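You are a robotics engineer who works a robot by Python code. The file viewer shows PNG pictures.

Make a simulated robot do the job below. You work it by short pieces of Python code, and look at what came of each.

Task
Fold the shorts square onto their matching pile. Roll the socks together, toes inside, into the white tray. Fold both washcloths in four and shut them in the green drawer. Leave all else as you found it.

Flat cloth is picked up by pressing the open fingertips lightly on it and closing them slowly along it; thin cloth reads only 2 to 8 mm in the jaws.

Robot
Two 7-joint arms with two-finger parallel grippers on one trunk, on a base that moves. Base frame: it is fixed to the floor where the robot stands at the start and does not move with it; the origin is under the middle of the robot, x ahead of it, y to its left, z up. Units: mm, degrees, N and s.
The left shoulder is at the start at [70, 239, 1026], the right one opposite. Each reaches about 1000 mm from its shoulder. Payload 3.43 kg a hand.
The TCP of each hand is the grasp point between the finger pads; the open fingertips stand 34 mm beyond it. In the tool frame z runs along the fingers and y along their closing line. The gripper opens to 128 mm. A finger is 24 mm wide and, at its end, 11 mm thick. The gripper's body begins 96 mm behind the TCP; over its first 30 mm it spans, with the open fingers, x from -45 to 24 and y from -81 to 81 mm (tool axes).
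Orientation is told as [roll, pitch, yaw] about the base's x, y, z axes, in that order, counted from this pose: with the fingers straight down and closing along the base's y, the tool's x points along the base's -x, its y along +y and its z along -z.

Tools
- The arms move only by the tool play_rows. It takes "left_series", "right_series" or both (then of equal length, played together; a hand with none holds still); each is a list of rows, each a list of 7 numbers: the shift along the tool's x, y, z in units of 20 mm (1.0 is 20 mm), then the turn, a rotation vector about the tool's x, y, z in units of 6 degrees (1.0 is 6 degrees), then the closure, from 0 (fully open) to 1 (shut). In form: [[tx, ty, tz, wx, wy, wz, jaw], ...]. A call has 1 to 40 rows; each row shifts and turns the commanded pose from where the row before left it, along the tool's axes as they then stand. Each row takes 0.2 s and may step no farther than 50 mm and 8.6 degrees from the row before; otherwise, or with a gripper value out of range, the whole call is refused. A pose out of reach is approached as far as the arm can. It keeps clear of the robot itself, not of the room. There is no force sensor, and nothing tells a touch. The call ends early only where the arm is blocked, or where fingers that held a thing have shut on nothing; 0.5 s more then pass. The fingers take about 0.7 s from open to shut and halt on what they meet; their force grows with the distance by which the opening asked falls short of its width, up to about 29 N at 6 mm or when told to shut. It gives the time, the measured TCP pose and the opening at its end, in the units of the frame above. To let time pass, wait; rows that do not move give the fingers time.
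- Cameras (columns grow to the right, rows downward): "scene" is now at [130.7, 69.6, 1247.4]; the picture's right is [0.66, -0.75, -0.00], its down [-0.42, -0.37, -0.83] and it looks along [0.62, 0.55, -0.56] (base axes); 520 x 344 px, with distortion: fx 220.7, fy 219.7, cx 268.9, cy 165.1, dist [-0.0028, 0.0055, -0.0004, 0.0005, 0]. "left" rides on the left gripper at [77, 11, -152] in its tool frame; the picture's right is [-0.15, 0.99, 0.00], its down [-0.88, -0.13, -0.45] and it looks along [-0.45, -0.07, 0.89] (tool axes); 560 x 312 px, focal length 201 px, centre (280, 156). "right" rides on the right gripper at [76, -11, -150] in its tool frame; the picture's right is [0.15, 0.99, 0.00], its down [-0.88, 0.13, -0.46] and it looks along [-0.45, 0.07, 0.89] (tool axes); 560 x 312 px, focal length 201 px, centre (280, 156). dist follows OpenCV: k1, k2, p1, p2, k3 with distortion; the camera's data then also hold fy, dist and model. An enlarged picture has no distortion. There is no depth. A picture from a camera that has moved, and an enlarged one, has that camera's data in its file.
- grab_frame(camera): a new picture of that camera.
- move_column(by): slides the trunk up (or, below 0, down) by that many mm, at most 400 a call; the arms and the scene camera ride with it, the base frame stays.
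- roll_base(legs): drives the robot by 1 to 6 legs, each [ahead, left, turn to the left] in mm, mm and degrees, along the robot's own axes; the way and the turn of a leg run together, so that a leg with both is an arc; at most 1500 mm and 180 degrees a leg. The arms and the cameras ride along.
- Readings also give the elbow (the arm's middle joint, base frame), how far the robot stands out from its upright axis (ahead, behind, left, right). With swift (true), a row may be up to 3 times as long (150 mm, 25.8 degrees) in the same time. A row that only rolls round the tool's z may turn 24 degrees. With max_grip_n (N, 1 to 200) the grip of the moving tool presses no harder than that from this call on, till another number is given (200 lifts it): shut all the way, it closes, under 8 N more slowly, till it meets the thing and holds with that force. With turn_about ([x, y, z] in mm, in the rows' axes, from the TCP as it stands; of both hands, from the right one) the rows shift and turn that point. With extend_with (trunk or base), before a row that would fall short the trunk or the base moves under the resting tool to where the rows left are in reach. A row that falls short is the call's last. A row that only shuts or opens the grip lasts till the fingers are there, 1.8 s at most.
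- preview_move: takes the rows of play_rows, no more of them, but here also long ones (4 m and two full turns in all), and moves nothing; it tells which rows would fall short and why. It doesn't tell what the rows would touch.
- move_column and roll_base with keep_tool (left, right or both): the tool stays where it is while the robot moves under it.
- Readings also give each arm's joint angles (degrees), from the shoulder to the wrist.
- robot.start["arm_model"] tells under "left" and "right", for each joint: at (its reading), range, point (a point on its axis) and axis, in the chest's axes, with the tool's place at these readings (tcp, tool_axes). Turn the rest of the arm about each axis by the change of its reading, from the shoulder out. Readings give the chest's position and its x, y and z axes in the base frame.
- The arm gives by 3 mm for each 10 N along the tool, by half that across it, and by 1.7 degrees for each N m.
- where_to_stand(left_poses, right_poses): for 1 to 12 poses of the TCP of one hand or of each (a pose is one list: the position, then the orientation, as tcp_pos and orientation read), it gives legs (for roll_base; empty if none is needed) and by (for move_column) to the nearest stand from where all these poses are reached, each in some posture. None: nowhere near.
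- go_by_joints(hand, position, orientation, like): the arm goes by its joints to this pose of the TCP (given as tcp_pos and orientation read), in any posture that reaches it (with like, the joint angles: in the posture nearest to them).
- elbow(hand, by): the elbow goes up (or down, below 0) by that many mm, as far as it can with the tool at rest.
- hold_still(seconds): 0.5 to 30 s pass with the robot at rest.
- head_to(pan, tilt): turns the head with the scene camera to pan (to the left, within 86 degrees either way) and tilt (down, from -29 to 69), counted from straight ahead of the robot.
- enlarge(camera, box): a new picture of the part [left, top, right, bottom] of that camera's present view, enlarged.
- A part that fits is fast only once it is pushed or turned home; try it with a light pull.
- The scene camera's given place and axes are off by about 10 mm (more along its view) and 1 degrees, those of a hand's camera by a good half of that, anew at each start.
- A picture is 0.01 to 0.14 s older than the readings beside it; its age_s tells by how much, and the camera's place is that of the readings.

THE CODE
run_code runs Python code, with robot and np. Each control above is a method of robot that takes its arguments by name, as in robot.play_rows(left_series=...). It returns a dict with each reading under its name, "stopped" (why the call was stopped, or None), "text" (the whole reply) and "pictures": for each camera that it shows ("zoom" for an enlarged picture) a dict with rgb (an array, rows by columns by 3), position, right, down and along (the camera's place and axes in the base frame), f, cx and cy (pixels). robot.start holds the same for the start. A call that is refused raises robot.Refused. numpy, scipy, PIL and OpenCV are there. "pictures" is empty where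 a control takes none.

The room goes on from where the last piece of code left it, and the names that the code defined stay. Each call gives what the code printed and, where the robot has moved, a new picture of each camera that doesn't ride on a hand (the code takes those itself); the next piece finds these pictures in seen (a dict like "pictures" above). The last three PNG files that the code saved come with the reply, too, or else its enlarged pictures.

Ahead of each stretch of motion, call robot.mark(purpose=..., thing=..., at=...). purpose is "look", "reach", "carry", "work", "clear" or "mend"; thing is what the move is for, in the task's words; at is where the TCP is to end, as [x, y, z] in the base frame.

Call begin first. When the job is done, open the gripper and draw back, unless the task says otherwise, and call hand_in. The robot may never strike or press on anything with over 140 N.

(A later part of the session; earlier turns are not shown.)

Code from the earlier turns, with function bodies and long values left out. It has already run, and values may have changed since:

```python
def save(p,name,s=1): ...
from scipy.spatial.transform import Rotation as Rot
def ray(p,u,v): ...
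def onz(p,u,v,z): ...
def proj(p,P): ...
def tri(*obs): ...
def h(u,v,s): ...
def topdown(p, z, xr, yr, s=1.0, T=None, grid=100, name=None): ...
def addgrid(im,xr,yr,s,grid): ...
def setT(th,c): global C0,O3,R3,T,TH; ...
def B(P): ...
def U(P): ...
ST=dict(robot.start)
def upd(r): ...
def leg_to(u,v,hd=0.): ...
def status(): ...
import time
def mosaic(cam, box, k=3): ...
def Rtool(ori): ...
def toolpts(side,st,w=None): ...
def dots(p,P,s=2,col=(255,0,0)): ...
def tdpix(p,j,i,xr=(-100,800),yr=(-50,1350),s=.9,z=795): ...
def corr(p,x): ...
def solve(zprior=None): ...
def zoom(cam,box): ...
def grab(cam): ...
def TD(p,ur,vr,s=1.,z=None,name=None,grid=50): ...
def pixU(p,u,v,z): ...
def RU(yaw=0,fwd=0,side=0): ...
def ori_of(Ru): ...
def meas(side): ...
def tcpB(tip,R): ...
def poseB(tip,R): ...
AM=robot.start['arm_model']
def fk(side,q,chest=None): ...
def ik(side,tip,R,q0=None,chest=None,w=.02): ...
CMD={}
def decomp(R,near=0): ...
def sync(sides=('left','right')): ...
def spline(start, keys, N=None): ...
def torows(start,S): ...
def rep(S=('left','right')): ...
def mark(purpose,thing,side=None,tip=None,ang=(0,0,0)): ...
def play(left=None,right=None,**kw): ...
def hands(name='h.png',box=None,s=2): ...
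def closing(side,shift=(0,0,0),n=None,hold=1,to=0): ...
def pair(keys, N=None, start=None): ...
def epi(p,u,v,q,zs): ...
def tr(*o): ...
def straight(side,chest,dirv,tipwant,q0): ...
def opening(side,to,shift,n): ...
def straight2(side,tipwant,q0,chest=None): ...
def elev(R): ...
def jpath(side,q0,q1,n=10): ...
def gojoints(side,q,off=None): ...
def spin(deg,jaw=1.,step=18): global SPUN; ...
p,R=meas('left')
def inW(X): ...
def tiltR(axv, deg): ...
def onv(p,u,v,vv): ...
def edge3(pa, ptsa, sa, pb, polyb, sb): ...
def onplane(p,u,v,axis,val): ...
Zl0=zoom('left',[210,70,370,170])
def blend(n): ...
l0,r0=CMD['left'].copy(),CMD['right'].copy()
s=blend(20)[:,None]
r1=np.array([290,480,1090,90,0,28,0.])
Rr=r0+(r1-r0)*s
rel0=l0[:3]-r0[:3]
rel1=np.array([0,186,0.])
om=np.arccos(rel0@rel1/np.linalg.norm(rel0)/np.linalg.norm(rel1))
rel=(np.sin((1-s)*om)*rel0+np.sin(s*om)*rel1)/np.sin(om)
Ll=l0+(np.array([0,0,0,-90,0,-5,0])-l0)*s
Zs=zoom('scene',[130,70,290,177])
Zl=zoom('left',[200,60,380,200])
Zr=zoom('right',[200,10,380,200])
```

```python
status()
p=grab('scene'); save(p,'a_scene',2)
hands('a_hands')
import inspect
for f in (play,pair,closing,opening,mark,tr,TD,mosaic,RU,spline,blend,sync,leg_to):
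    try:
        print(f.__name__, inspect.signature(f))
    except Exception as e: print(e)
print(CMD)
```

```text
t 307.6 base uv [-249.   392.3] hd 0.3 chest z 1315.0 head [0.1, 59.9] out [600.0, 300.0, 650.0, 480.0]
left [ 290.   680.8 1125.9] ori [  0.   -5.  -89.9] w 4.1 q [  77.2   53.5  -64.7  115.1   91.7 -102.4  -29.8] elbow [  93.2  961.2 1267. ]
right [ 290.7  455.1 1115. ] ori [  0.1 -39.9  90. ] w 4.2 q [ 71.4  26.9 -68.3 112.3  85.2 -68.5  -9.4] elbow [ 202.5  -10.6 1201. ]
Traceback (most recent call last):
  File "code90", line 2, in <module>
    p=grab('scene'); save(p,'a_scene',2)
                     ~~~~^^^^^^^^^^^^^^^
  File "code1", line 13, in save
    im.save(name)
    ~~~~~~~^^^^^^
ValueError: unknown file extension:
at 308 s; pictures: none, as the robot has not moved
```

```python
p=grab('scene'); save(p,'a_scene.png',2)
hands('a_hands.png')
import inspect
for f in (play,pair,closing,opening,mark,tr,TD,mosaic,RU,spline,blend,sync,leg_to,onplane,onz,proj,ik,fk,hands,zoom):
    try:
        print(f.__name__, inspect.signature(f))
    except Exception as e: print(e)
print(CMD)
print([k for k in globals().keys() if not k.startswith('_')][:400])
```

```text
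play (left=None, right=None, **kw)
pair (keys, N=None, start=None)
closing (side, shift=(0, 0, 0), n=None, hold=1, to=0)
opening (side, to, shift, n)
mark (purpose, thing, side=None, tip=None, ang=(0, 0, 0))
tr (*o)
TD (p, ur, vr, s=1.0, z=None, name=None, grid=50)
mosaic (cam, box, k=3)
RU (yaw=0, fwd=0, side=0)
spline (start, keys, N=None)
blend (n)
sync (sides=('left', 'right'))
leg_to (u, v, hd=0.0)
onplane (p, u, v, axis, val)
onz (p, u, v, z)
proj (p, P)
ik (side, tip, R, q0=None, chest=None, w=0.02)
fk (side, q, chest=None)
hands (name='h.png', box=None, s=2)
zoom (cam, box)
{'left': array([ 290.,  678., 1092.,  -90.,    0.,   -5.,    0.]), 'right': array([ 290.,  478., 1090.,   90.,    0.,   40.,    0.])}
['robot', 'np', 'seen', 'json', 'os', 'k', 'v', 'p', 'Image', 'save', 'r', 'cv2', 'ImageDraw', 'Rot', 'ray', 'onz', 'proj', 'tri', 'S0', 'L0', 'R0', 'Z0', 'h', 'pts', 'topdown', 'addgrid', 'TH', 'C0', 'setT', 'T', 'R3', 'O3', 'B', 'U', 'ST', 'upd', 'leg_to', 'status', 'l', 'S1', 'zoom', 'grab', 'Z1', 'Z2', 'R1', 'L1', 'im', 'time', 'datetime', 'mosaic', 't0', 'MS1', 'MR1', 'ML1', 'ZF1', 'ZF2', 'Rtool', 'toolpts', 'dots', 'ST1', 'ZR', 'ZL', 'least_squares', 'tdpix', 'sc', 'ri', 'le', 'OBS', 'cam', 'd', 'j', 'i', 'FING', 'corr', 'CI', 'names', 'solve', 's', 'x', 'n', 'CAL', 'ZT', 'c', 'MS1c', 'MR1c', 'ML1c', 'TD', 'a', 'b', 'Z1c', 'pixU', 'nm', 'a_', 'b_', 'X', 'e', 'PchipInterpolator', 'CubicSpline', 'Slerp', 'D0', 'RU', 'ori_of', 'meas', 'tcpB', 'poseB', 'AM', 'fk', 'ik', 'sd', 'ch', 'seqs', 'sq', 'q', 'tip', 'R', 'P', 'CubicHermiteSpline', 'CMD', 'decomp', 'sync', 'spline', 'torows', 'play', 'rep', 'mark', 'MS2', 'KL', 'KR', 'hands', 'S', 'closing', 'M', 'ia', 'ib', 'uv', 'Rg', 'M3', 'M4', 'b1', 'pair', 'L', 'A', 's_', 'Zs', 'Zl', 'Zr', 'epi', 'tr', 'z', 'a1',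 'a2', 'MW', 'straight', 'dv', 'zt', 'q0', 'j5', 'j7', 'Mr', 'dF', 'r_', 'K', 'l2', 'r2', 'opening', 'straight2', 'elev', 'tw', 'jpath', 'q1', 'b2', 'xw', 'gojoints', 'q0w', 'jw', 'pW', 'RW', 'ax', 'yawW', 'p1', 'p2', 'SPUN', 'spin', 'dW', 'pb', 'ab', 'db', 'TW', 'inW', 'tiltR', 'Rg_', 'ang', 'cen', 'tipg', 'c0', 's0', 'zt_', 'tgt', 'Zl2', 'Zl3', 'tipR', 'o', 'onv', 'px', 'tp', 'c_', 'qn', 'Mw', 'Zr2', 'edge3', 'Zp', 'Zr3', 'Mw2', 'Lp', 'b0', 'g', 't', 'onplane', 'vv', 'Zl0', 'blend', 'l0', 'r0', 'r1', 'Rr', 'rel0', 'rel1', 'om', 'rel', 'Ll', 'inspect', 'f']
at 308 s; pictures: a_scene.png, a_hands.png
```

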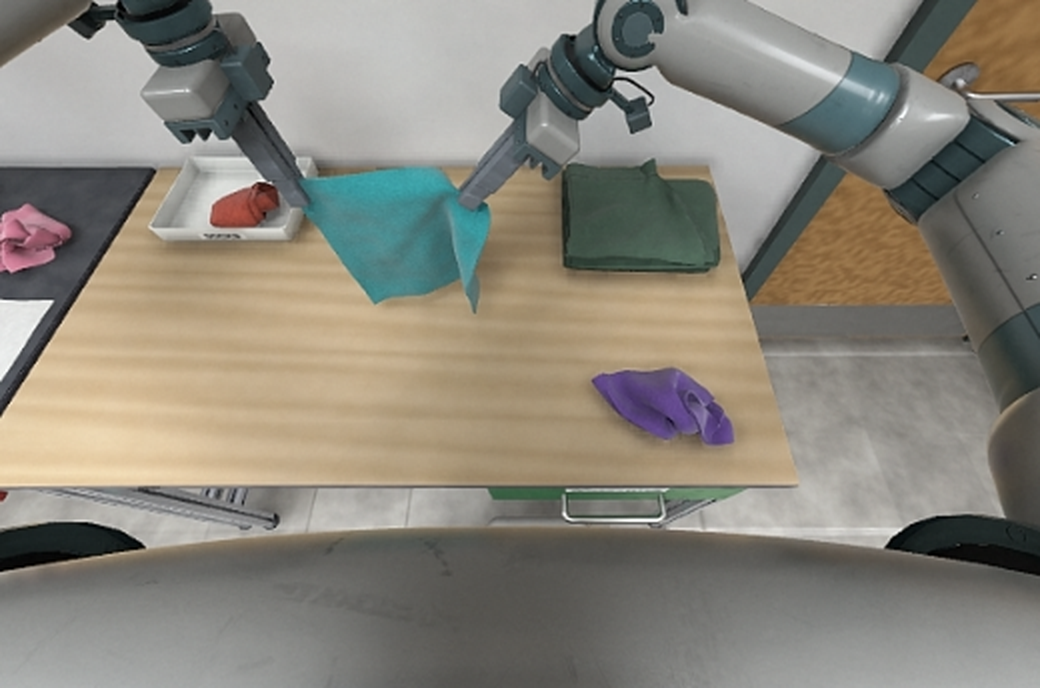

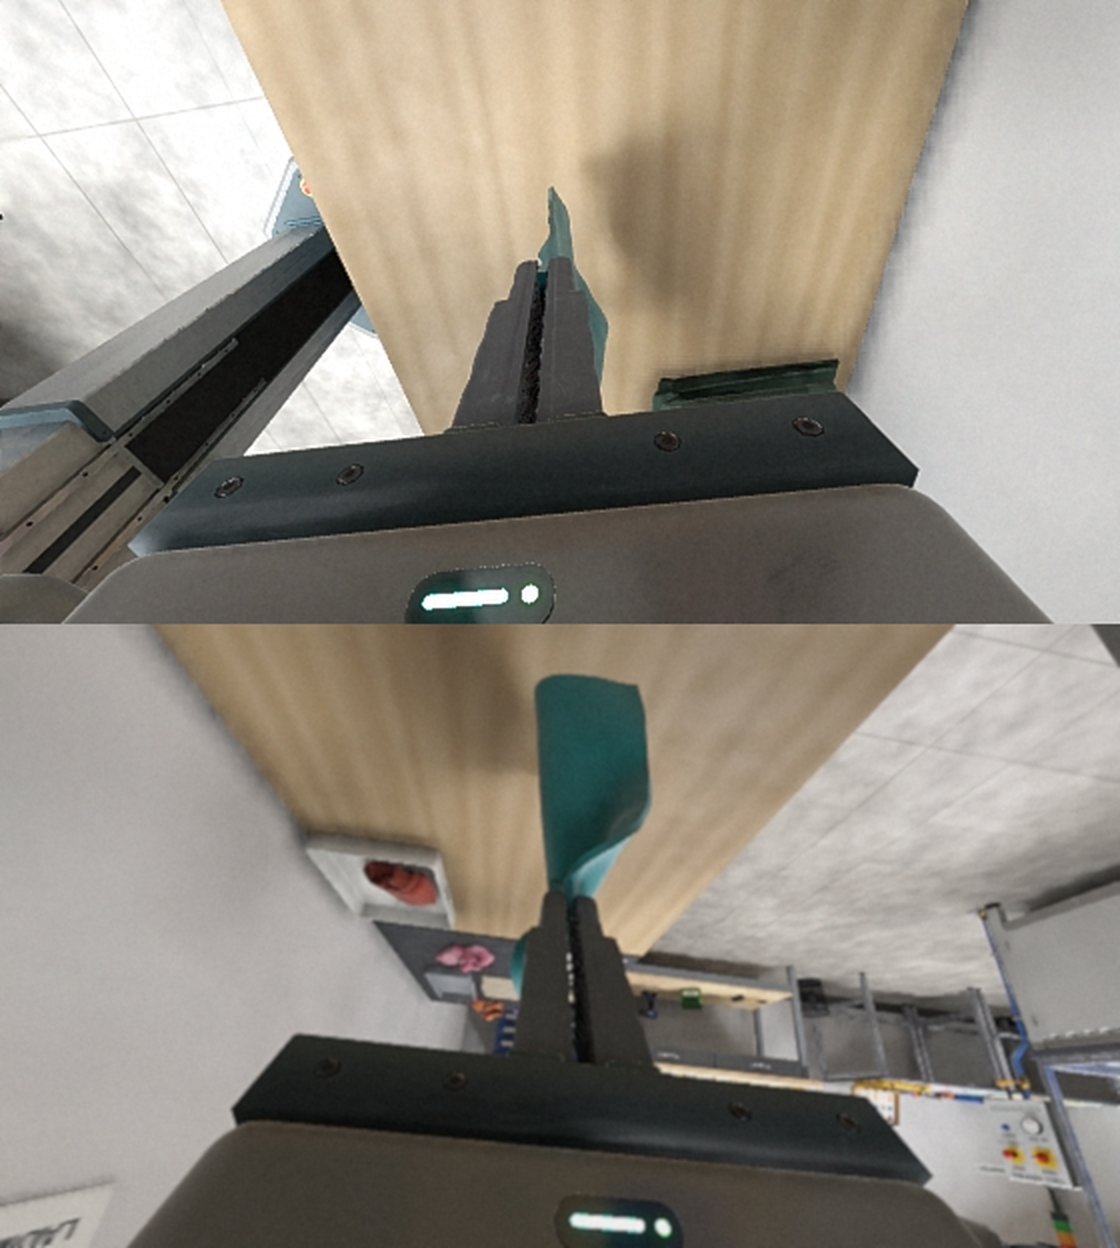

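```python
Z=zoom('scene',[140,70,260,165]); save(Z,'z.png',2); print(Z['rgb'].shape)
Zr=zoom('right',[220,10,360,170]); save(Zr,'zr.png',2)
Zl=zoom('left',[220,80,360,220]); save(Zl,'zl.png',2)
```

```text
(347, 520, 3)
at 308 s; pictures: z.png, zr.png, zl.png
```

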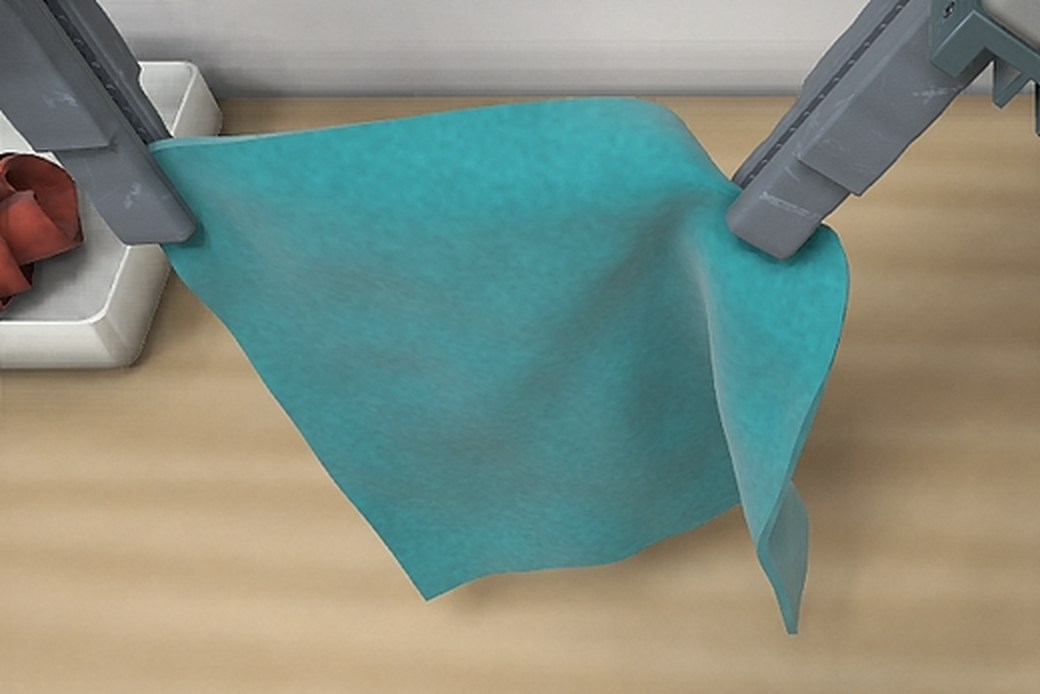

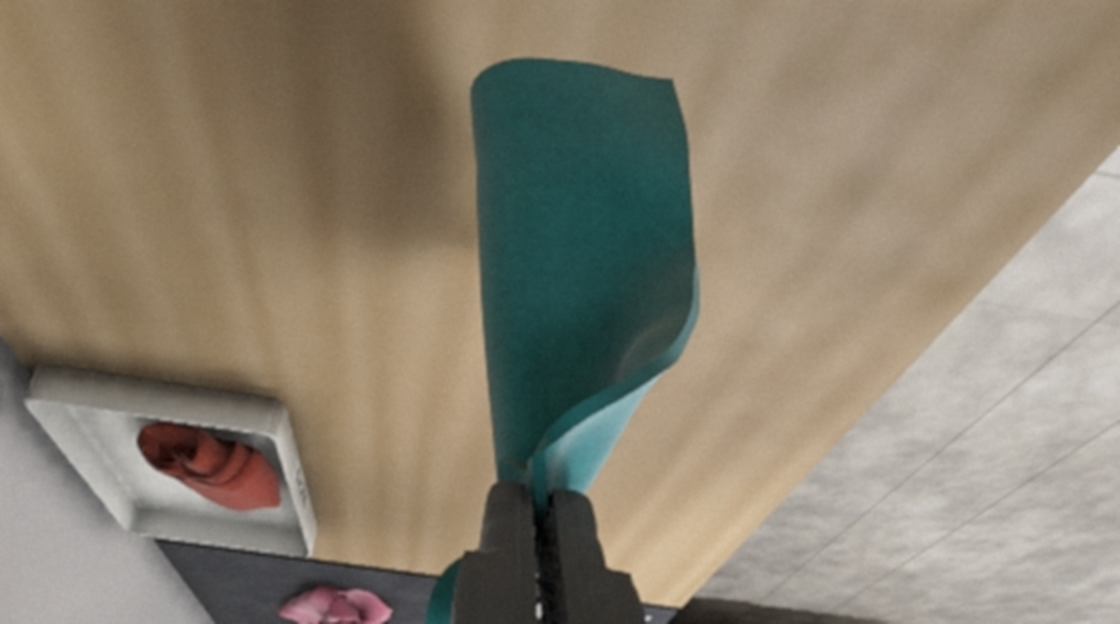

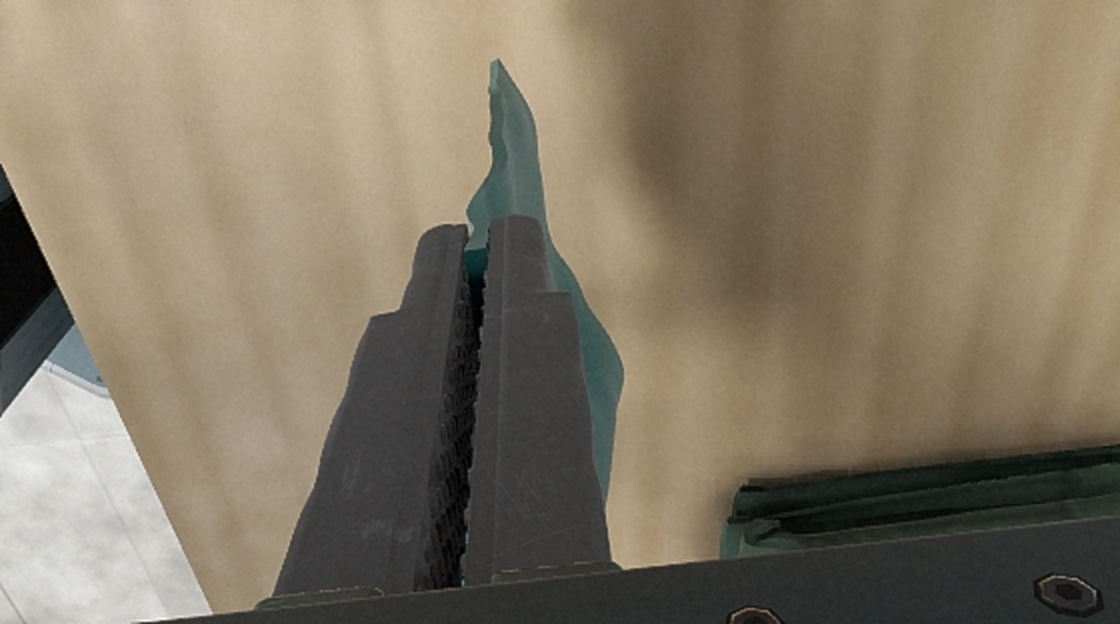

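```python
# side edge in scene zoom (display x2) and right zoom
se_s=[(822,224),(838,236),(848,265),(846,300),(832,355),(805,430),(785,495),(758,548),(775,590),(790,632)]
se_r=[(540,500),(538,455),(570,415),(620,390),(672,365),(695,310),(690,200),(685,130),(672,80)]
def rayU(p,x,y,s):
    a=onplane(p,x/s,y/s,2,900.); o=U(p['position']); d=np.array(a)-o; return o,d/np.linalg.norm(d)
def dens(P,n=40):
    P=np.array(P,float); return np.concatenate([np.linspace(P[i],P[i+1],n,endpoint=False) for i in range(len(P)-1)]+[P[-1:]])
def match(pa,A,sa,pb,Bp,sb):
    out=[]
    RB=[rayU(pb,x,y,sb) for x,y in dens(Bp)]
    for x,y in A:
        o,d=rayU(pa,x,y,sa); best=None
        for o2,d2 in RB:
            M=np.stack([d,-d2],1); t=np.linalg.lstsq(M,o2-o,rcond=None)[0]
            e=np.linalg.norm(o+t[0]*d-o2-t[1]*d2)
            if best is None or e<best[0]: best=(e,(o+t[0]*d+o2+t[1]*d2)/2)
        out.append(best[1]); print((x,y),np.round(best[1],0),round(best[0],1))
    return np.array(out)
E=match(Z,se_s,2,Zr,se_r,2)
print(tr((Z,428,600,2),(Zl,497,60,2)))
for sd in ('left','right'):
    print(sd,[j['range'] for j in robot.start['arm_model'][sd]['joints']] if 'joints' in robot.start['arm_model'][sd] else robot.start['arm_model'][sd].keys())
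print(U(Z['position']))
print(ST.keys())
```

```text
(pa, ptsa, sa, pb, polyb, sb)
(822, 224) [ 294.  456. 1083.] 0.1
(838, 236) [ 292.  450. 1079.] 0.1
(848, 265) [ 286.  447. 1072.] 0.1
(846, 300) [ 277.  448. 1064.] 0.1
(832, 355) [ 263.  454. 1051.] 0.0
(805, 430) [ 252.  466. 1023.] 0.1
(785, 495) [247. 477. 990.] 0.2
(758, 548) [243. 492. 961.] 0.2
(775, 590) [246. 490. 927.] 0.1
(790, 632) [252. 490. 883.] 0.1
(array([287.6, 664.2, 856.2]), [0.5, 0.5])
left dict_keys(['at', 'range', 'point', 'axis', 'slides', 'tcp', 'tool_axes'])
right dict_keys(['at', 'range', 'point', 'axis', 'slides', 'tcp', 'tool_axes'])
[-120.7  386.8 1485. ]
dict_keys(['stopped', 'text', 'clock', 'left_tcp_pos', 'left_orientation', 'left_gripper_width', 'left_joint angles', 'left_elbow', 'right_tcp_pos', 'right_orientation', 'right_gripper_width', 'right_joint angles', 'right_elbow', 'trunk travel left (down, up)', 'robot x, y, heading', 'stands out', 'chest position', 'chest axes', 'head pan, tilt', 'pictures', 'arm_model', "left joints allow a turn about the tool's z of", "right joints allow a turn about the tool's z of", 'stopped in row 7 (right hand)', 'stopped in row 3 (right hand)'])
at 308 s; pictures: none, as the robot has not moved
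```

```python
Z1=zoom('scene',[195,75,255,115]); save(Z1,'z1.png',2)
Z2=zoom('right',[235,115,325,215]); save(Z2,'z2.png',2)
Z3=zoom('left',[245,115,335,215]); save(Z3,'z3.png',2)
print(onplane(Z,150/2,145/2,0,288), onplane(Z,160/2,245/2,0,288),onplane(Z,197/2,228/2,0,277))
for q in [(250,134),(350,122),(450,110),(550,100),(640,97),(690,130),(735,188)]:
    print(q,onplane(Z,q[0]/2,q[1]/2,0,290),onplane(Z,q[0]/2,q[1]/2,0,315))
```

```text
[ 288.   667.2 1123.8] [ 288.   684.5 1080.2] [ 277.   660.6 1098.7]
(250, 134) [ 290.   634.4 1126.4] [ 315.   649.5 1104.5]
(350, 122) [ 290.   600.6 1131. ] [ 315.   613.6 1109.5]
(450, 110) [ 290.   567.3 1135.6] [ 315.   578.3 1114.3]
(550, 100) [ 290.   534.7 1139.3] [ 315.   543.7 1118.3]
(640, 97) [ 290.   506.2 1140.4] [ 315.   513.5 1119.4]
(690, 130) [ 290.   492.9 1127.4] [ 315.   499.4 1105.6]
(735, 188) [ 290.   482.3 1103.1] [ 315.   488.1 1079.9]
at 308 s; pictures: z1.png, z2.png, z3.png
```

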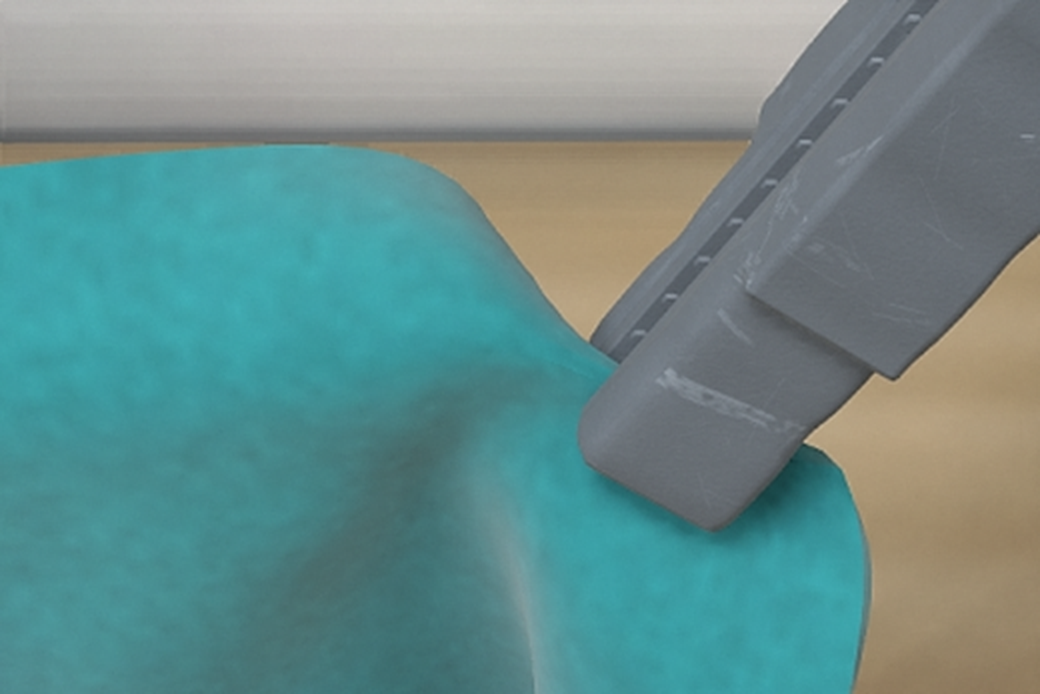

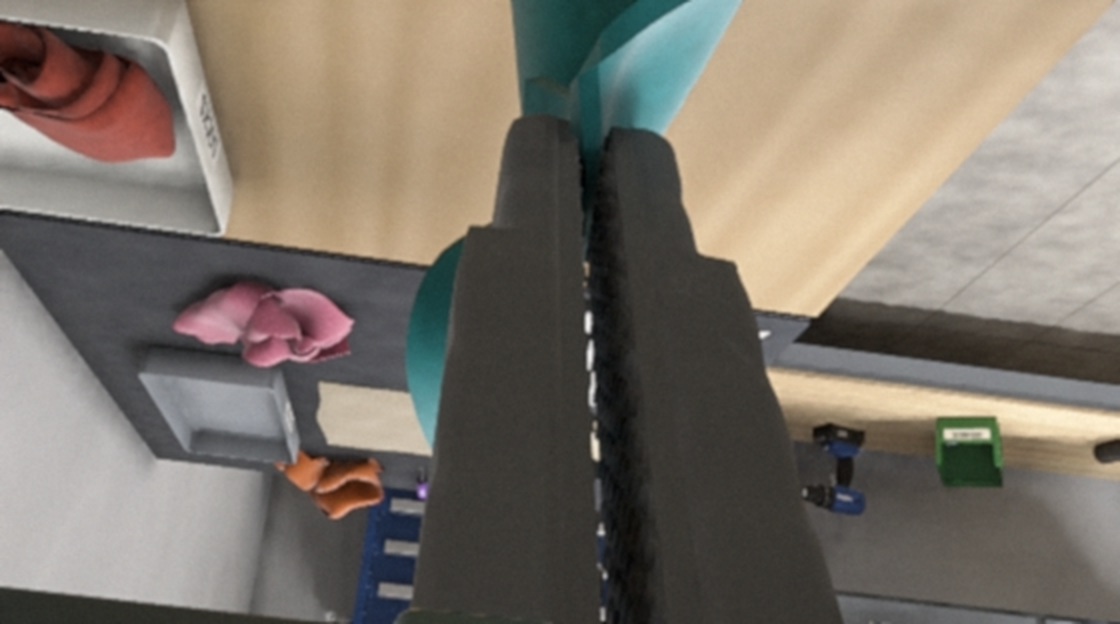

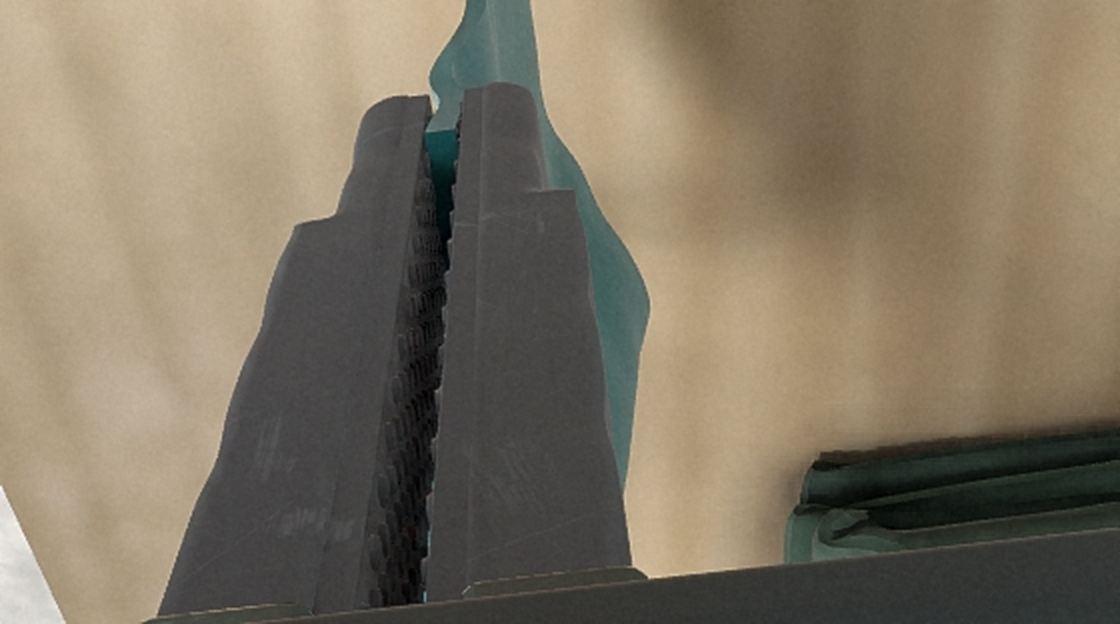

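```python
E2=match(Z,[(790,480),(800,495),(806,510),(808,545),(800,595),(792,632)],2,Zr,[(472,100),(472,85),(490,66),(530,58),(580,62),(630,73),(672,80)],2)
for z in (855,865):
    Pb=np.array([onplane(Z,x/2,y/2,2,z) for x,y in [(428,600),(470,582),(500,573),(560,568),(620,561),(660,540),(700,522),(740,503),(790,480)]])
    print(z,np.round(Pb),np.linalg.norm(np.diff(Pb,axis=0),axis=1).sum())
print(np.linalg.norm(np.diff(E2,axis=0),axis=1).sum())
print(robot.start['arm_model']['left']['range'],robot.start['arm_model']['right']['range'])
```

```text
(790, 480) [327. 493. 895.] 0.0
(800, 495) [319. 488. 893.] 0.1
(806, 510) [311. 485. 893.] 0.1
(808, 545) [293. 483. 892.] 0.1
(800, 595) [268. 485. 889.] 0.1
(792, 632) [252. 489. 883.] 0.5
855 [[288. 665. 855.]
 [298. 647. 855.]
 [303. 634. 855.]
 [306. 606. 855.]
 [309. 578. 855.]
 [321. 560. 855.]
 [332. 542. 855.]
 [343. 524. 855.]
 [357. 500. 855.]] 181.8738701162904
865 [[281. 660. 865.]
 [291. 643. 865.]
 [296. 630. 865.]
 [299. 602. 865.]
 [303. 575. 865.]
 [314. 557. 865.]
 [325. 539. 865.]
 [336. 521. 865.]
 [349. 499. 865.]] 178.98719477974598
78.36870184788035
[[-66.0, 170.0], [-23.0, 147.0], [-147.0, 147.0], [2.0, 144.0], [-164.0, 164.0], [-115.0, 115.0], [-172.0, 172.0]] [[-66.0, 170.0], [-23.0, 147.0], [-147.0, 147.0], [2.0, 144.0], [-164.0, 164.0], [-115.0, 115.0], [-172.0, 172.0]]
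at 308 s; pictures: none, as the robot has not moved
```

```python
print(ST['trunk travel left (down, up)'], ST['chest position'], ST['chest axes'])
for tipL,sdl in [((290,660,1180),0),((290,660,1180),15),((290,660,1180),30),((290,740,1180),15),((290,740,1180),30),((220,760,1170),30),((220,760,1170),15)]:
    q,e=ik('left',np.array(tipL,float),RU(-90,0,sdl)); print(tipL,sdl,np.round(q),round(e,1))
```

```text
[-796.0, 144.0] [312.7, 419.8, 1315.0] [[0.9181, 0.3962, -0.0041], [-0.3963, 0.9181, -0.0009], [0.0034, 0.0024, 1.0]]
(290, 660, 1180) 0 [  88.   47.  -64.  112.   98. -113.  -24.] 0.0
(290, 660, 1180) 15 [ 101.   42.  -84.  112.   97. -113.  -20.] 0.0
(290, 660, 1180) 30 [ 110.   33. -101.  112.   98. -113.  -16.] 0.0
(290, 740, 1180) 15 [ 101.   51.  -85.  112.   94. -113.  -30.] 0.0
(290, 740, 1180) 30 [ 112.   43. -103.  114.   93. -113.  -24.] 0.0
(220, 760, 1170) 30 [ 114.   50. -104.  127.   96. -113.  -17.] 0.0
(220, 760, 1170) 15 [ 102.   59.  -84.  125.   98. -113.  -24.] 0.0
at 308 s; pictures: none, as the robot has not moved
```

```python
def slay_poses(v0,uL=-20,uR=215):
    P=[]
    for dv,z,sd in [(0,1035,0),(130,935,-10),(150,905,0),(100,865,25),(30,815,50),(-20,860,50)]:
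        P.append(((uL,v0+dv,z),(uR,v0+dv,z),sd))
    return P
print(U(ST['chest position']))
cu=U(ST['chest position'])[0]+249
rg=np.array(AM['left']['range'])
def test(bu,bv,cz,hd,v0,verbose=False):
    ch=[bu+cu*np.cos(np.radians(hd)),bv+cu*np.sin(np.radians(hd)),cz,hd]
    ql=np.array([60,40,-50,100,60,-80,0.]);qr=np.array([70,30,-60,80,80,-60,80.])
    worst=0;mar=99
    for l,r,sd in slay_poses(v0):
        ql,el=ik('left',np.array(l,float),RU(0,0,sd),ql,ch);qr,er=ik('right',np.array(r,float),RU(180,0,sd),qr,ch)
        worst=max(worst,el,er);m=min(np.min(ql-rg[:,0]),np.min(rg[:,1]-ql),np.min(qr-rg[:,0]),np.min(rg[:,1]-qr));mar=min(mar,m)
        if verbose: print(l,sd,np.round(ql),round(el,1),np.round(qr),round(er,1))
    return round(worst,1),round(mar,1)
for bu,bv,cz,hd in [(-400,392,1315,0),(-400,392,1250,0),(-400,500,1315,0),(-400,500,1250,0),(-350,500,1315,0),(-350,450,1315,20),(-400,450,1315,20),(-400,450,1315,30)]:
    print(bu,bv,cz,hd,[test(bu,bv,cz,hd,v0) for v0 in (560,660,740)])
test(-400,450,1315,20,720,True)
```

```text
[-243.1  394.3 1315. ]
-400 392 1315 0 [(np.float64(294.0), np.float64(2.0)), (np.float64(307.6), np.float64(2.0)), (np.float64(336.4), np.float64(2.0))]
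-400 392 1250 0 [(np.float64(303.1), np.float64(2.0)), (np.float64(315.7), np.float64(2.0)), (np.float64(344.3), np.float64(2.0))]
-400 500 1315 0 [(np.float64(242.9), np.float64(2.0)), (np.float64(289.7), np.float64(2.0)), (np.float64(298.3), np.float64(2.0))]
-400 500 1250 0 [(np.float64(251.1), np.float64(2.0)), (np.float64(298.9), np.float64(2.0)), (np.float64(306.3), np.float64(2.0))]
-350 500 1315 0 [(np.float64(263.2), np.float64(2.0)), (np.float64(287.1), np.float64(2.0)), (np.float64(308.3), np.float64(2.0))]
-350 450 1315 20 [(np.float64(297.7), np.float64(2.0)), (np.float64(244.9), np.float64(2.0)), (np.float64(274.6), np.float64(2.0))]
-400 450 1315 20 [(np.float64(182.5), np.float64(2.0)), (np.float64(222.4), np.float64(2.0)), (np.float64(255.3), np.float64(2.0))]
-400 450 1315 30 [(np.float64(154.7), np.float64(2.0)), (np.float64(201.8), np.float64(2.0)), (np.float64(204.6), np.float64(2.0))]
(-20, 720, 1035) 0 [  66.   31.  -63.  130.   83. -113.   72.] 0.0 [  77.  -21.   52.   37.  -43. -113.  170.] 210.5
(-20, 850, 935) -10 [ 53.  52. -60. 118.  78. -93.  39.] 0.0 [  88.  -21.  145.   30. -116.  -70.  170.] 247.0
(-20, 870, 905) 0 [ 53.  50. -65. 119.  68. -96.  42.] 0.0 [  83.  -21.  145.   27. -109.  -65.  170.] 217.1
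(-20, 820, 865) 25 [  59.   33.  -88.  120.   50. -113.   64.] 0.0 [ 80. -21. 145.  30. -98. -61. 170.] 115.3
(-20, 750, 815) 50 [  70.    4. -123.  102.   62. -113.   92.] 0.0 [ 79. -21. 145.  56. -64. -70. 134.] 63.2
(-20, 700, 860) 50 [  76.   -3. -123.  104.   72. -113.   97.] 0.0 [ 87. -21. 145.  73. -64. -78. 126.] 62.4
at 308 s; pictures: none, as the robot has not moved
```

```python
rng=np.random.default_rng(0)
def ikm(side,tip,R,ch,n=8,q0=None):
    best=None
    seeds=([q0] if q0 is not None else [])+[np.array([70,30,-60,100,80,-70,j]) for j in (-120,0,120)]+[np.array([60,20,-20,90,0,-80,j]) for j in (-90,90)]
    for s in seeds:
        q,e=ik(side,np.array(tip,float),R,s,ch,w=.005)
        if best is None or e<best[1]-.5: best=(q,e)
        if e<.5: break
    return best
def chest(bu,bv,cz,hd): return [bu+cu*np.cos(np.radians(hd)),bv+cu*np.sin(np.radians(hd)),cz,hd]
def test2(bu,bv,cz,hd,v0,mode,yawfar,verbose=False):
    ch=chest(bu,bv,cz,hd);ql=qr=None;wl=wr=0
    sg=1 if mode=='ccw' else -1
    for dv,z,sd in [(0,1035,0),(140,925,0),(100,865,25),(30,815,50)]:
        near=(-20,v0+sg*dv,z);far=(215,v0+sg*dv,z)
        if mode=='ccw': l,r,Rl,Rr=near,far,RU(0,0,sg*sd),RU(yawfar,0,sg*sd)
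        else: l,r,Rl,Rr=far,near,RU(yawfar,0,sg*sd),RU(0,0,sg*sd)
        ql,el=ikm('left',l,Rl,ch,q0=ql);qr,er=ikm('right',r,Rr,ch,q0=qr);wl=max(wl,el);wr=max(wr,er)
        if verbose: print(dv,sd,np.round(ql),round(el,1),np.round(qr),round(er,1))
    return int(wl),int(wr)
t0=time.time()
for yf in (180,0):
  for bu,cz,hd in [(-380,1280,0),(-380,1280,25)]:
    print(yf,bu,cz,hd,[(d,test2(bu,700+d,cz,hd,700,'ccw',yf)) for d in (-250,-150,-50,50)])
print(time.time()-t0)
```

```text
180 -380 1280 0 [(-250, (24, 96)), (-150, (15, 27)), (-50, (13, 0)), (50, (0, 0))]
180 -380 1280 25 [(-250, (0, 0)), (-150, (0, 0)), (-50, (42, 0)), (50, (106, 0))]
0 -380 1280 0 [(-250, (24, 96)), (-150, (15, 26)), (-50, (13, 0)), (50, (0, 0))]
0 -380 1280 25 [(-250, (0, 0)), (-150, (0, 0)), (-50, (42, 0)), (50, (106, 0))]
23.610268354415894
at 308 s; pictures: none, as the robot has not moved
```

```python
mark('mend','teal washcloth',tip=[290,440,1088],ang=(90,0,42))
KL=[(8,[290,672,1170,-90,0,28,0]),(14,[290,672,1170,-90,0,28,0])]
KR=[(7,[290,503,1064,90,0,45,0]),(9,[290,500,1064,90,0,45,40]),(14,[290,440,1090,90,0,42,60])]
play(left=KL,right=KR,preview=True)
play(left=KL,right=KR)
Z=zoom('scene',[120,50,290,190]); save(Z,'z.png',2)
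Zr=grab('right'); save(Zr,'zr.png',2)
Zl=grab('left'); save(Zl,'zl.png',2)
```

```text
{'left': (np.float64(14.6), np.float64(6.1)), 'right': (np.float64(18.6), np.float64(1.1))} every row is in reach
left t 312.1 tip [ 290.6  671.  1170. ] err [ 0.6 -1.   0. ] ang [-90.   -0.1  27.8] w 4.1 q [ 108.   36.  -98.  113.   96. -114.  -16.]
right t 312.1 tip [ 290.4  439.2 1089.9] err [ 0.4 -0.8 -0.1] ang [89.9  0.  42.1] w 59.3 q [ 69.  33. -66. 115.  88. -67. -13.]
at 315 s; pictures: scene, z.png, zr.png, zl.png
```

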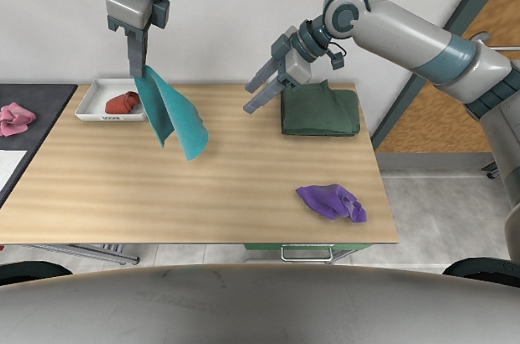

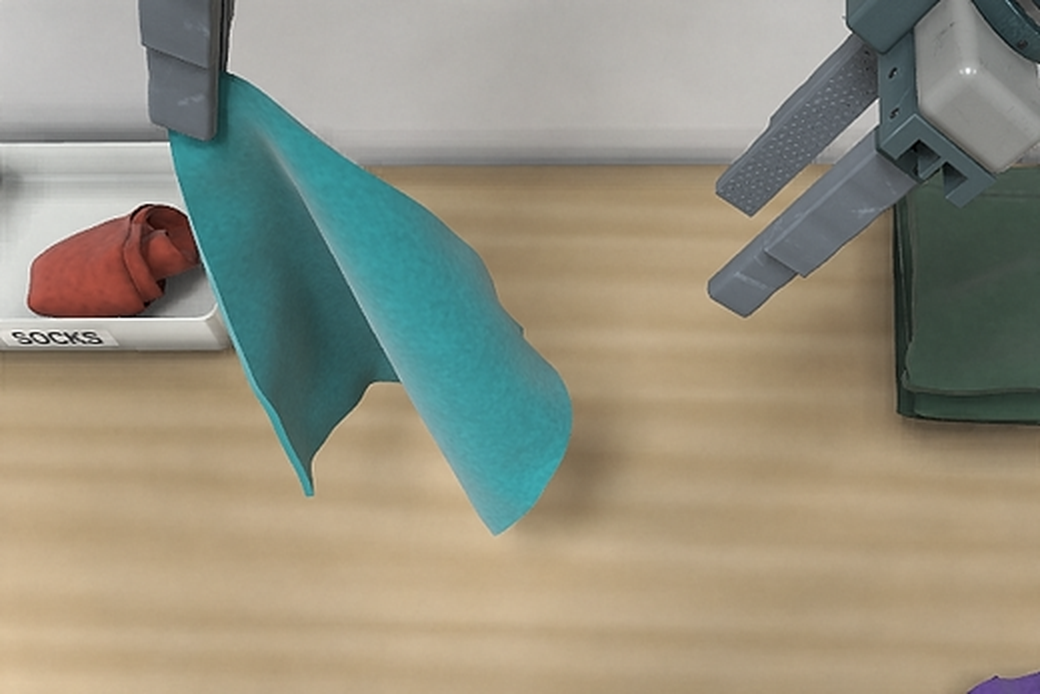

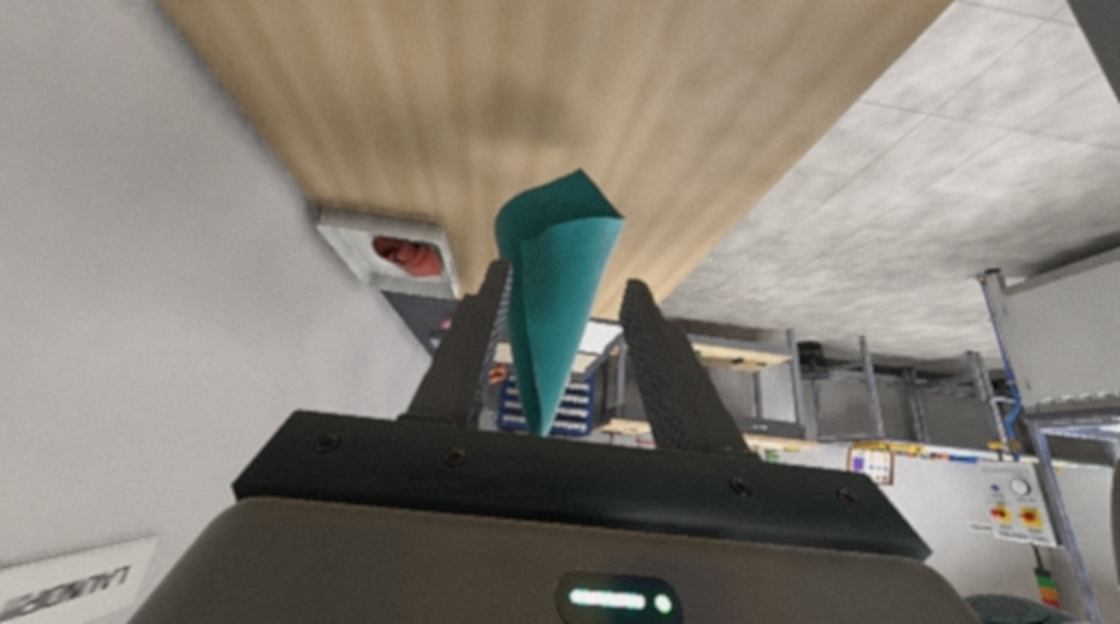

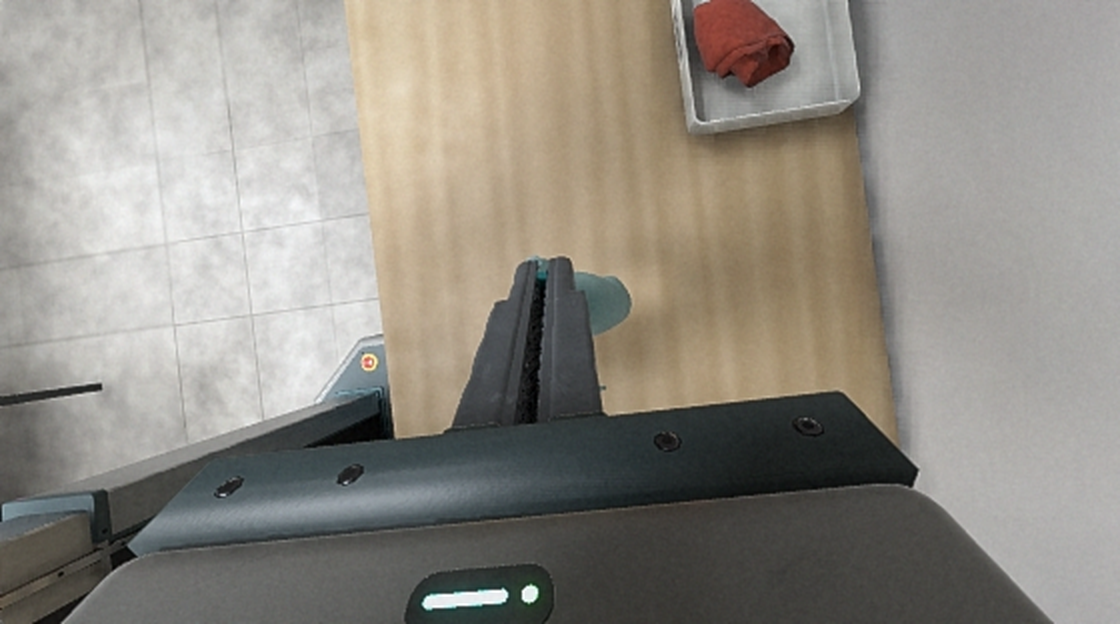

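```python
Z=zoom('scene',[125,60,235,170]); save(Z,'z.png',2)
Zr=zoom('right',[225,75,335,225]); save(Zr,'zr.png',2)
Zl=zoom('left',[250,110,340,215]); save(Zl,'zl.png',2)
print(Z['rgb'].shape,Zr['rgb'].shape)
```

```text
(347, 520, 3) (312, 560, 3)
at 321 s; pictures: z.png, zr.png, zl.png
```

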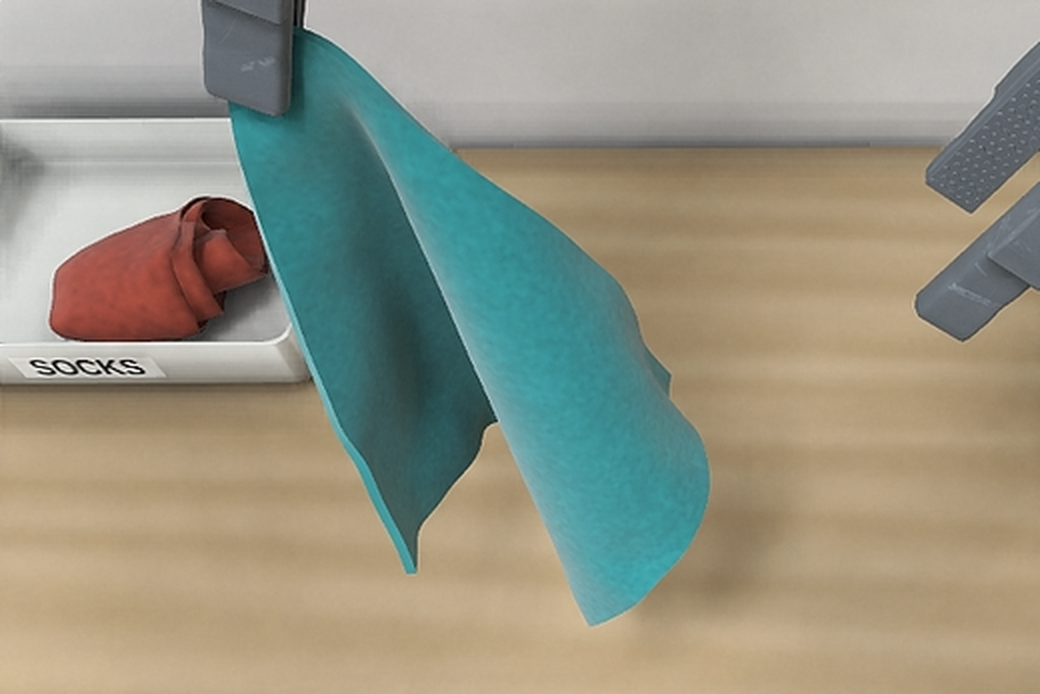

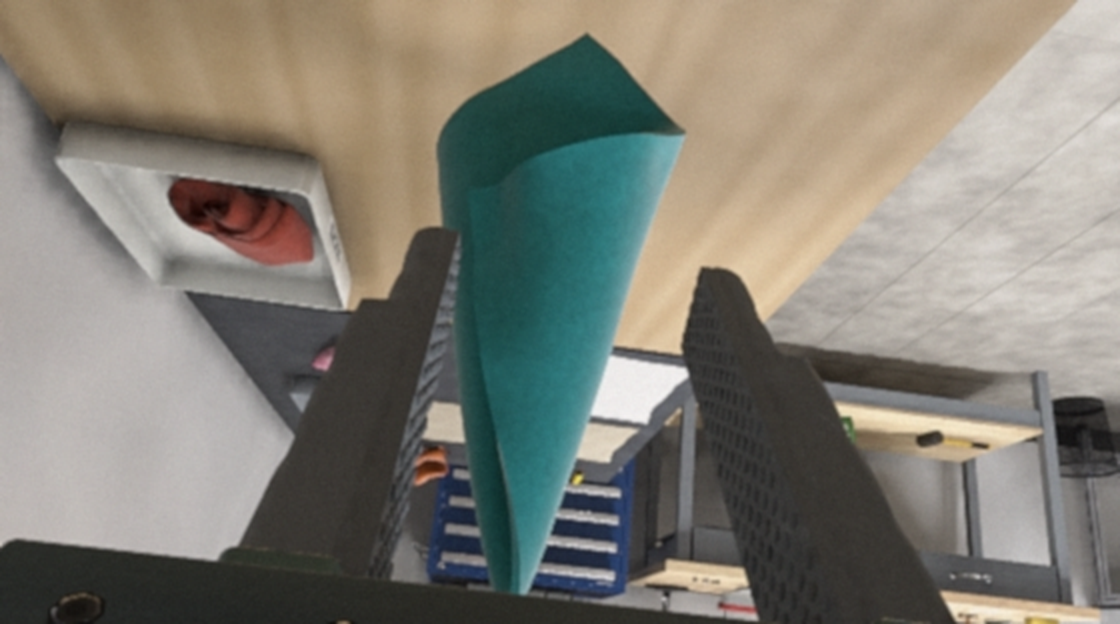

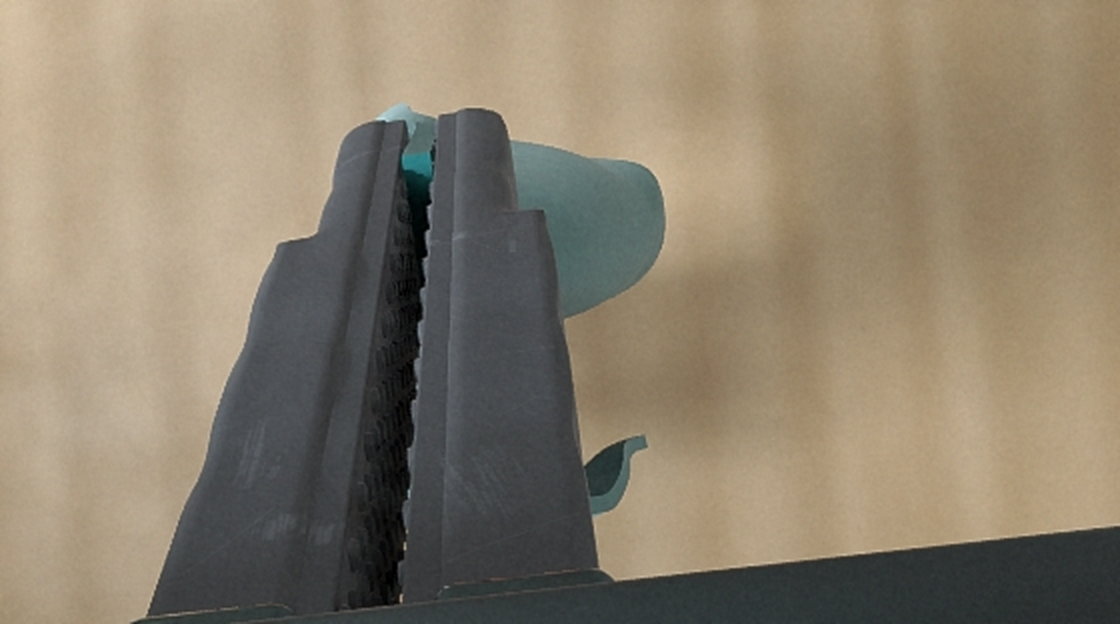

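```python
print('corner',tr((Z,670,376,2),(Zr,468,190,2),(Zl,645,440,2)))
print('lowest', tr((Z,592,626,2),(Zr,685,132,2)))
print('side edge')
E=match(Z,[(669,392),(690,420),(706,455),(708,500),(690,550),(640,602),(592,626)],2,Zr,[(468,190),(495,182),(520,162),(570,143),(630,133),(685,132)],2)
print('top edge')
E=match(Zr,[(470,210),(472,260),(478,330),(490,400),(505,470),(517,550)],2,Z,[(670,376),(645,345),(632,310),(612,275),(560,235),(500,190),(440,140),(380,85),(330,40),(297,28)],2)
print('left corner',tr((Z,412,573,2),(Zl,403,104,2)))
Z4=zoom('right',[255,95,305,150]); save(Z4,'z4.png',2)
Z5=zoom('scene',[185,95,225,135]); save(Z5,'z5.png',2)
```

```text
corner (array([331. , 590.4, 975.7]), [7.0, 4.0, 4.4])
lowest (array([224.4, 621.1, 910.8]), [2.6, 2.6])
side edge
(669, 392) [316. 581. 977.] 0.2
(690, 420) [304. 571. 971.] 0.2
(706, 455) [287. 563. 966.] 0.1
(708, 500) [266. 560. 959.] 0.3
(690, 550) [245. 569. 948.] 0.1
(640, 602) [230. 596. 927.] 0.2
(592, 626) [228. 624. 908.] 0.1
top edge
(470, 210) [328. 588. 992.] 0.1
(472, 260) [ 324.  587. 1017.] 0.2
(478, 330) [ 317.  586. 1051.] 0.1
(490, 400) [ 308.  594. 1079.] 0.2
(505, 470) [ 297.  601. 1107.] 0.1
(517, 550) [ 288.  610. 1138.] 0.2
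left corner (array([259.7, 724.7, 906. ]), [4.0, 4.0])
at 323 s; pictures: z4.png, z5.png
```

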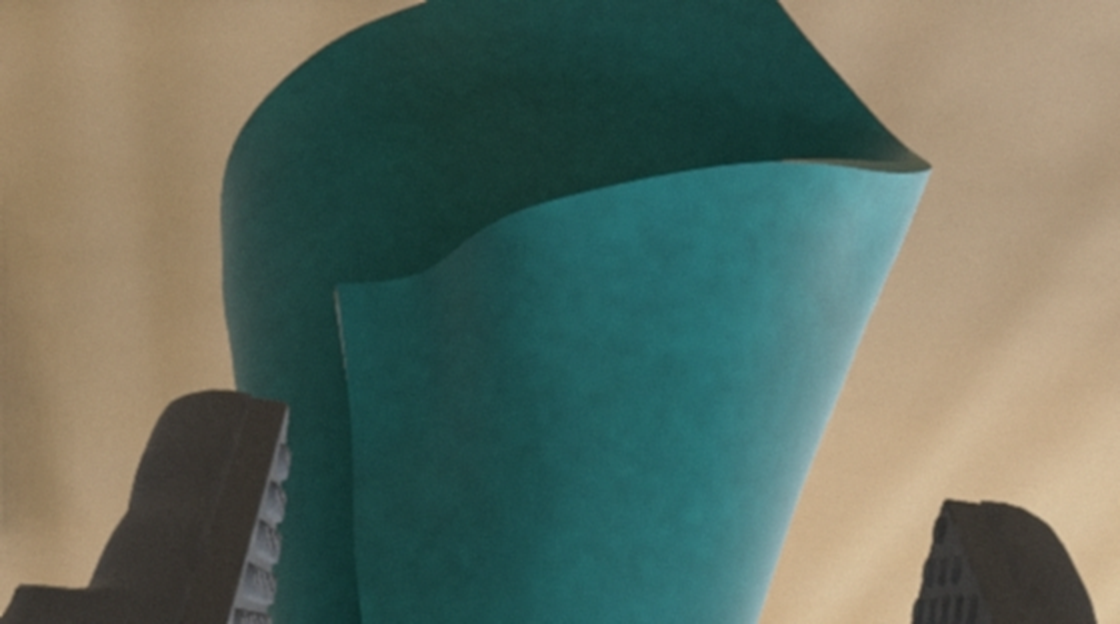

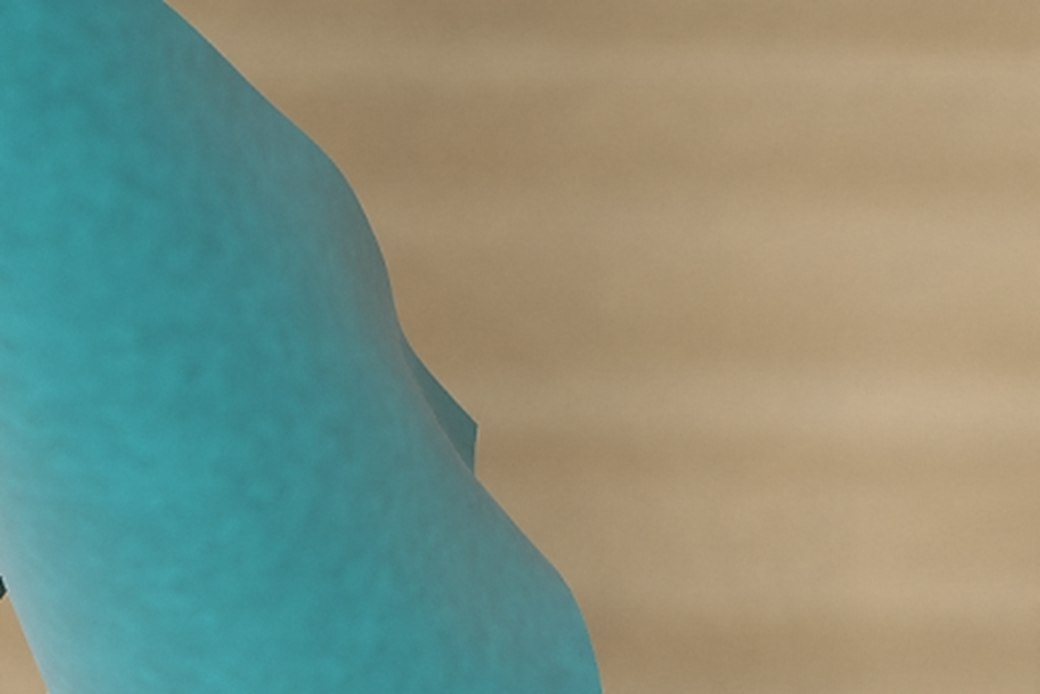

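```python
def Rz(a): return Rot.from_euler('z',a,degrees=True).as_matrix()
def ease(n,r=.25):
    t=np.linspace(0,1,2001);v=np.clip(np.minimum(t,1-t)/r,0,1);v=v*v*(3-2*v);s=np.cumsum(v);s=(s-s[0])/(s[-1]-s[0])
    return np.interp(np.arange(1,n+1)/n,t,s)
def arr(side,tips,Rs,ws):
    out=[];y=CMD[side][3]
    for p,R,w in zip(tips,Rs,ws):
        a=np.array(decomp(R,y));y=a[0];out.append(np.r_[p,a,w])
    return np.array(out)
def Rax(az,el,roll=0):
    # fingers point at azimuth az, el below the horizontal; camera underneath for roll 0
    return Rz(az-90)@RU(90+roll,0,90-el)
n=18;s=ease(n);c=CMD['left'].copy();R0_=RU(*c[3:6])
Lp=arr('left',[c[:3]+(np.array([335,610,1180])-c[:3])*k for k in s],[Rz(-112*k)@R0_ for k in s],[0]*n)
aR=decomp(Rax(98,15),90);print(aR,Lp[-1])
Rp=spline(CMD['right'],[(9,[275,450,1050,90,0,60,60]),(20,[252,545,1010,*aR,56])])
mark('mend','teal washcloth',tip=[252,545,1010],ang=aR)
play(left=Lp,right=Rp,preview=True)
```

```text
[np.float64(92.0831951740829), np.float64(-7.725712459304074), np.float64(74.85932328647613)] [ 335.   610.  1180.  -204.6   25.8  -11.3    0. ]
{'left': (np.float64(4.2), np.float64(8.3)), 'right': (np.float64(13.4), np.float64(2.7))} every row is in reach
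at 323 s; pictures: scene
```

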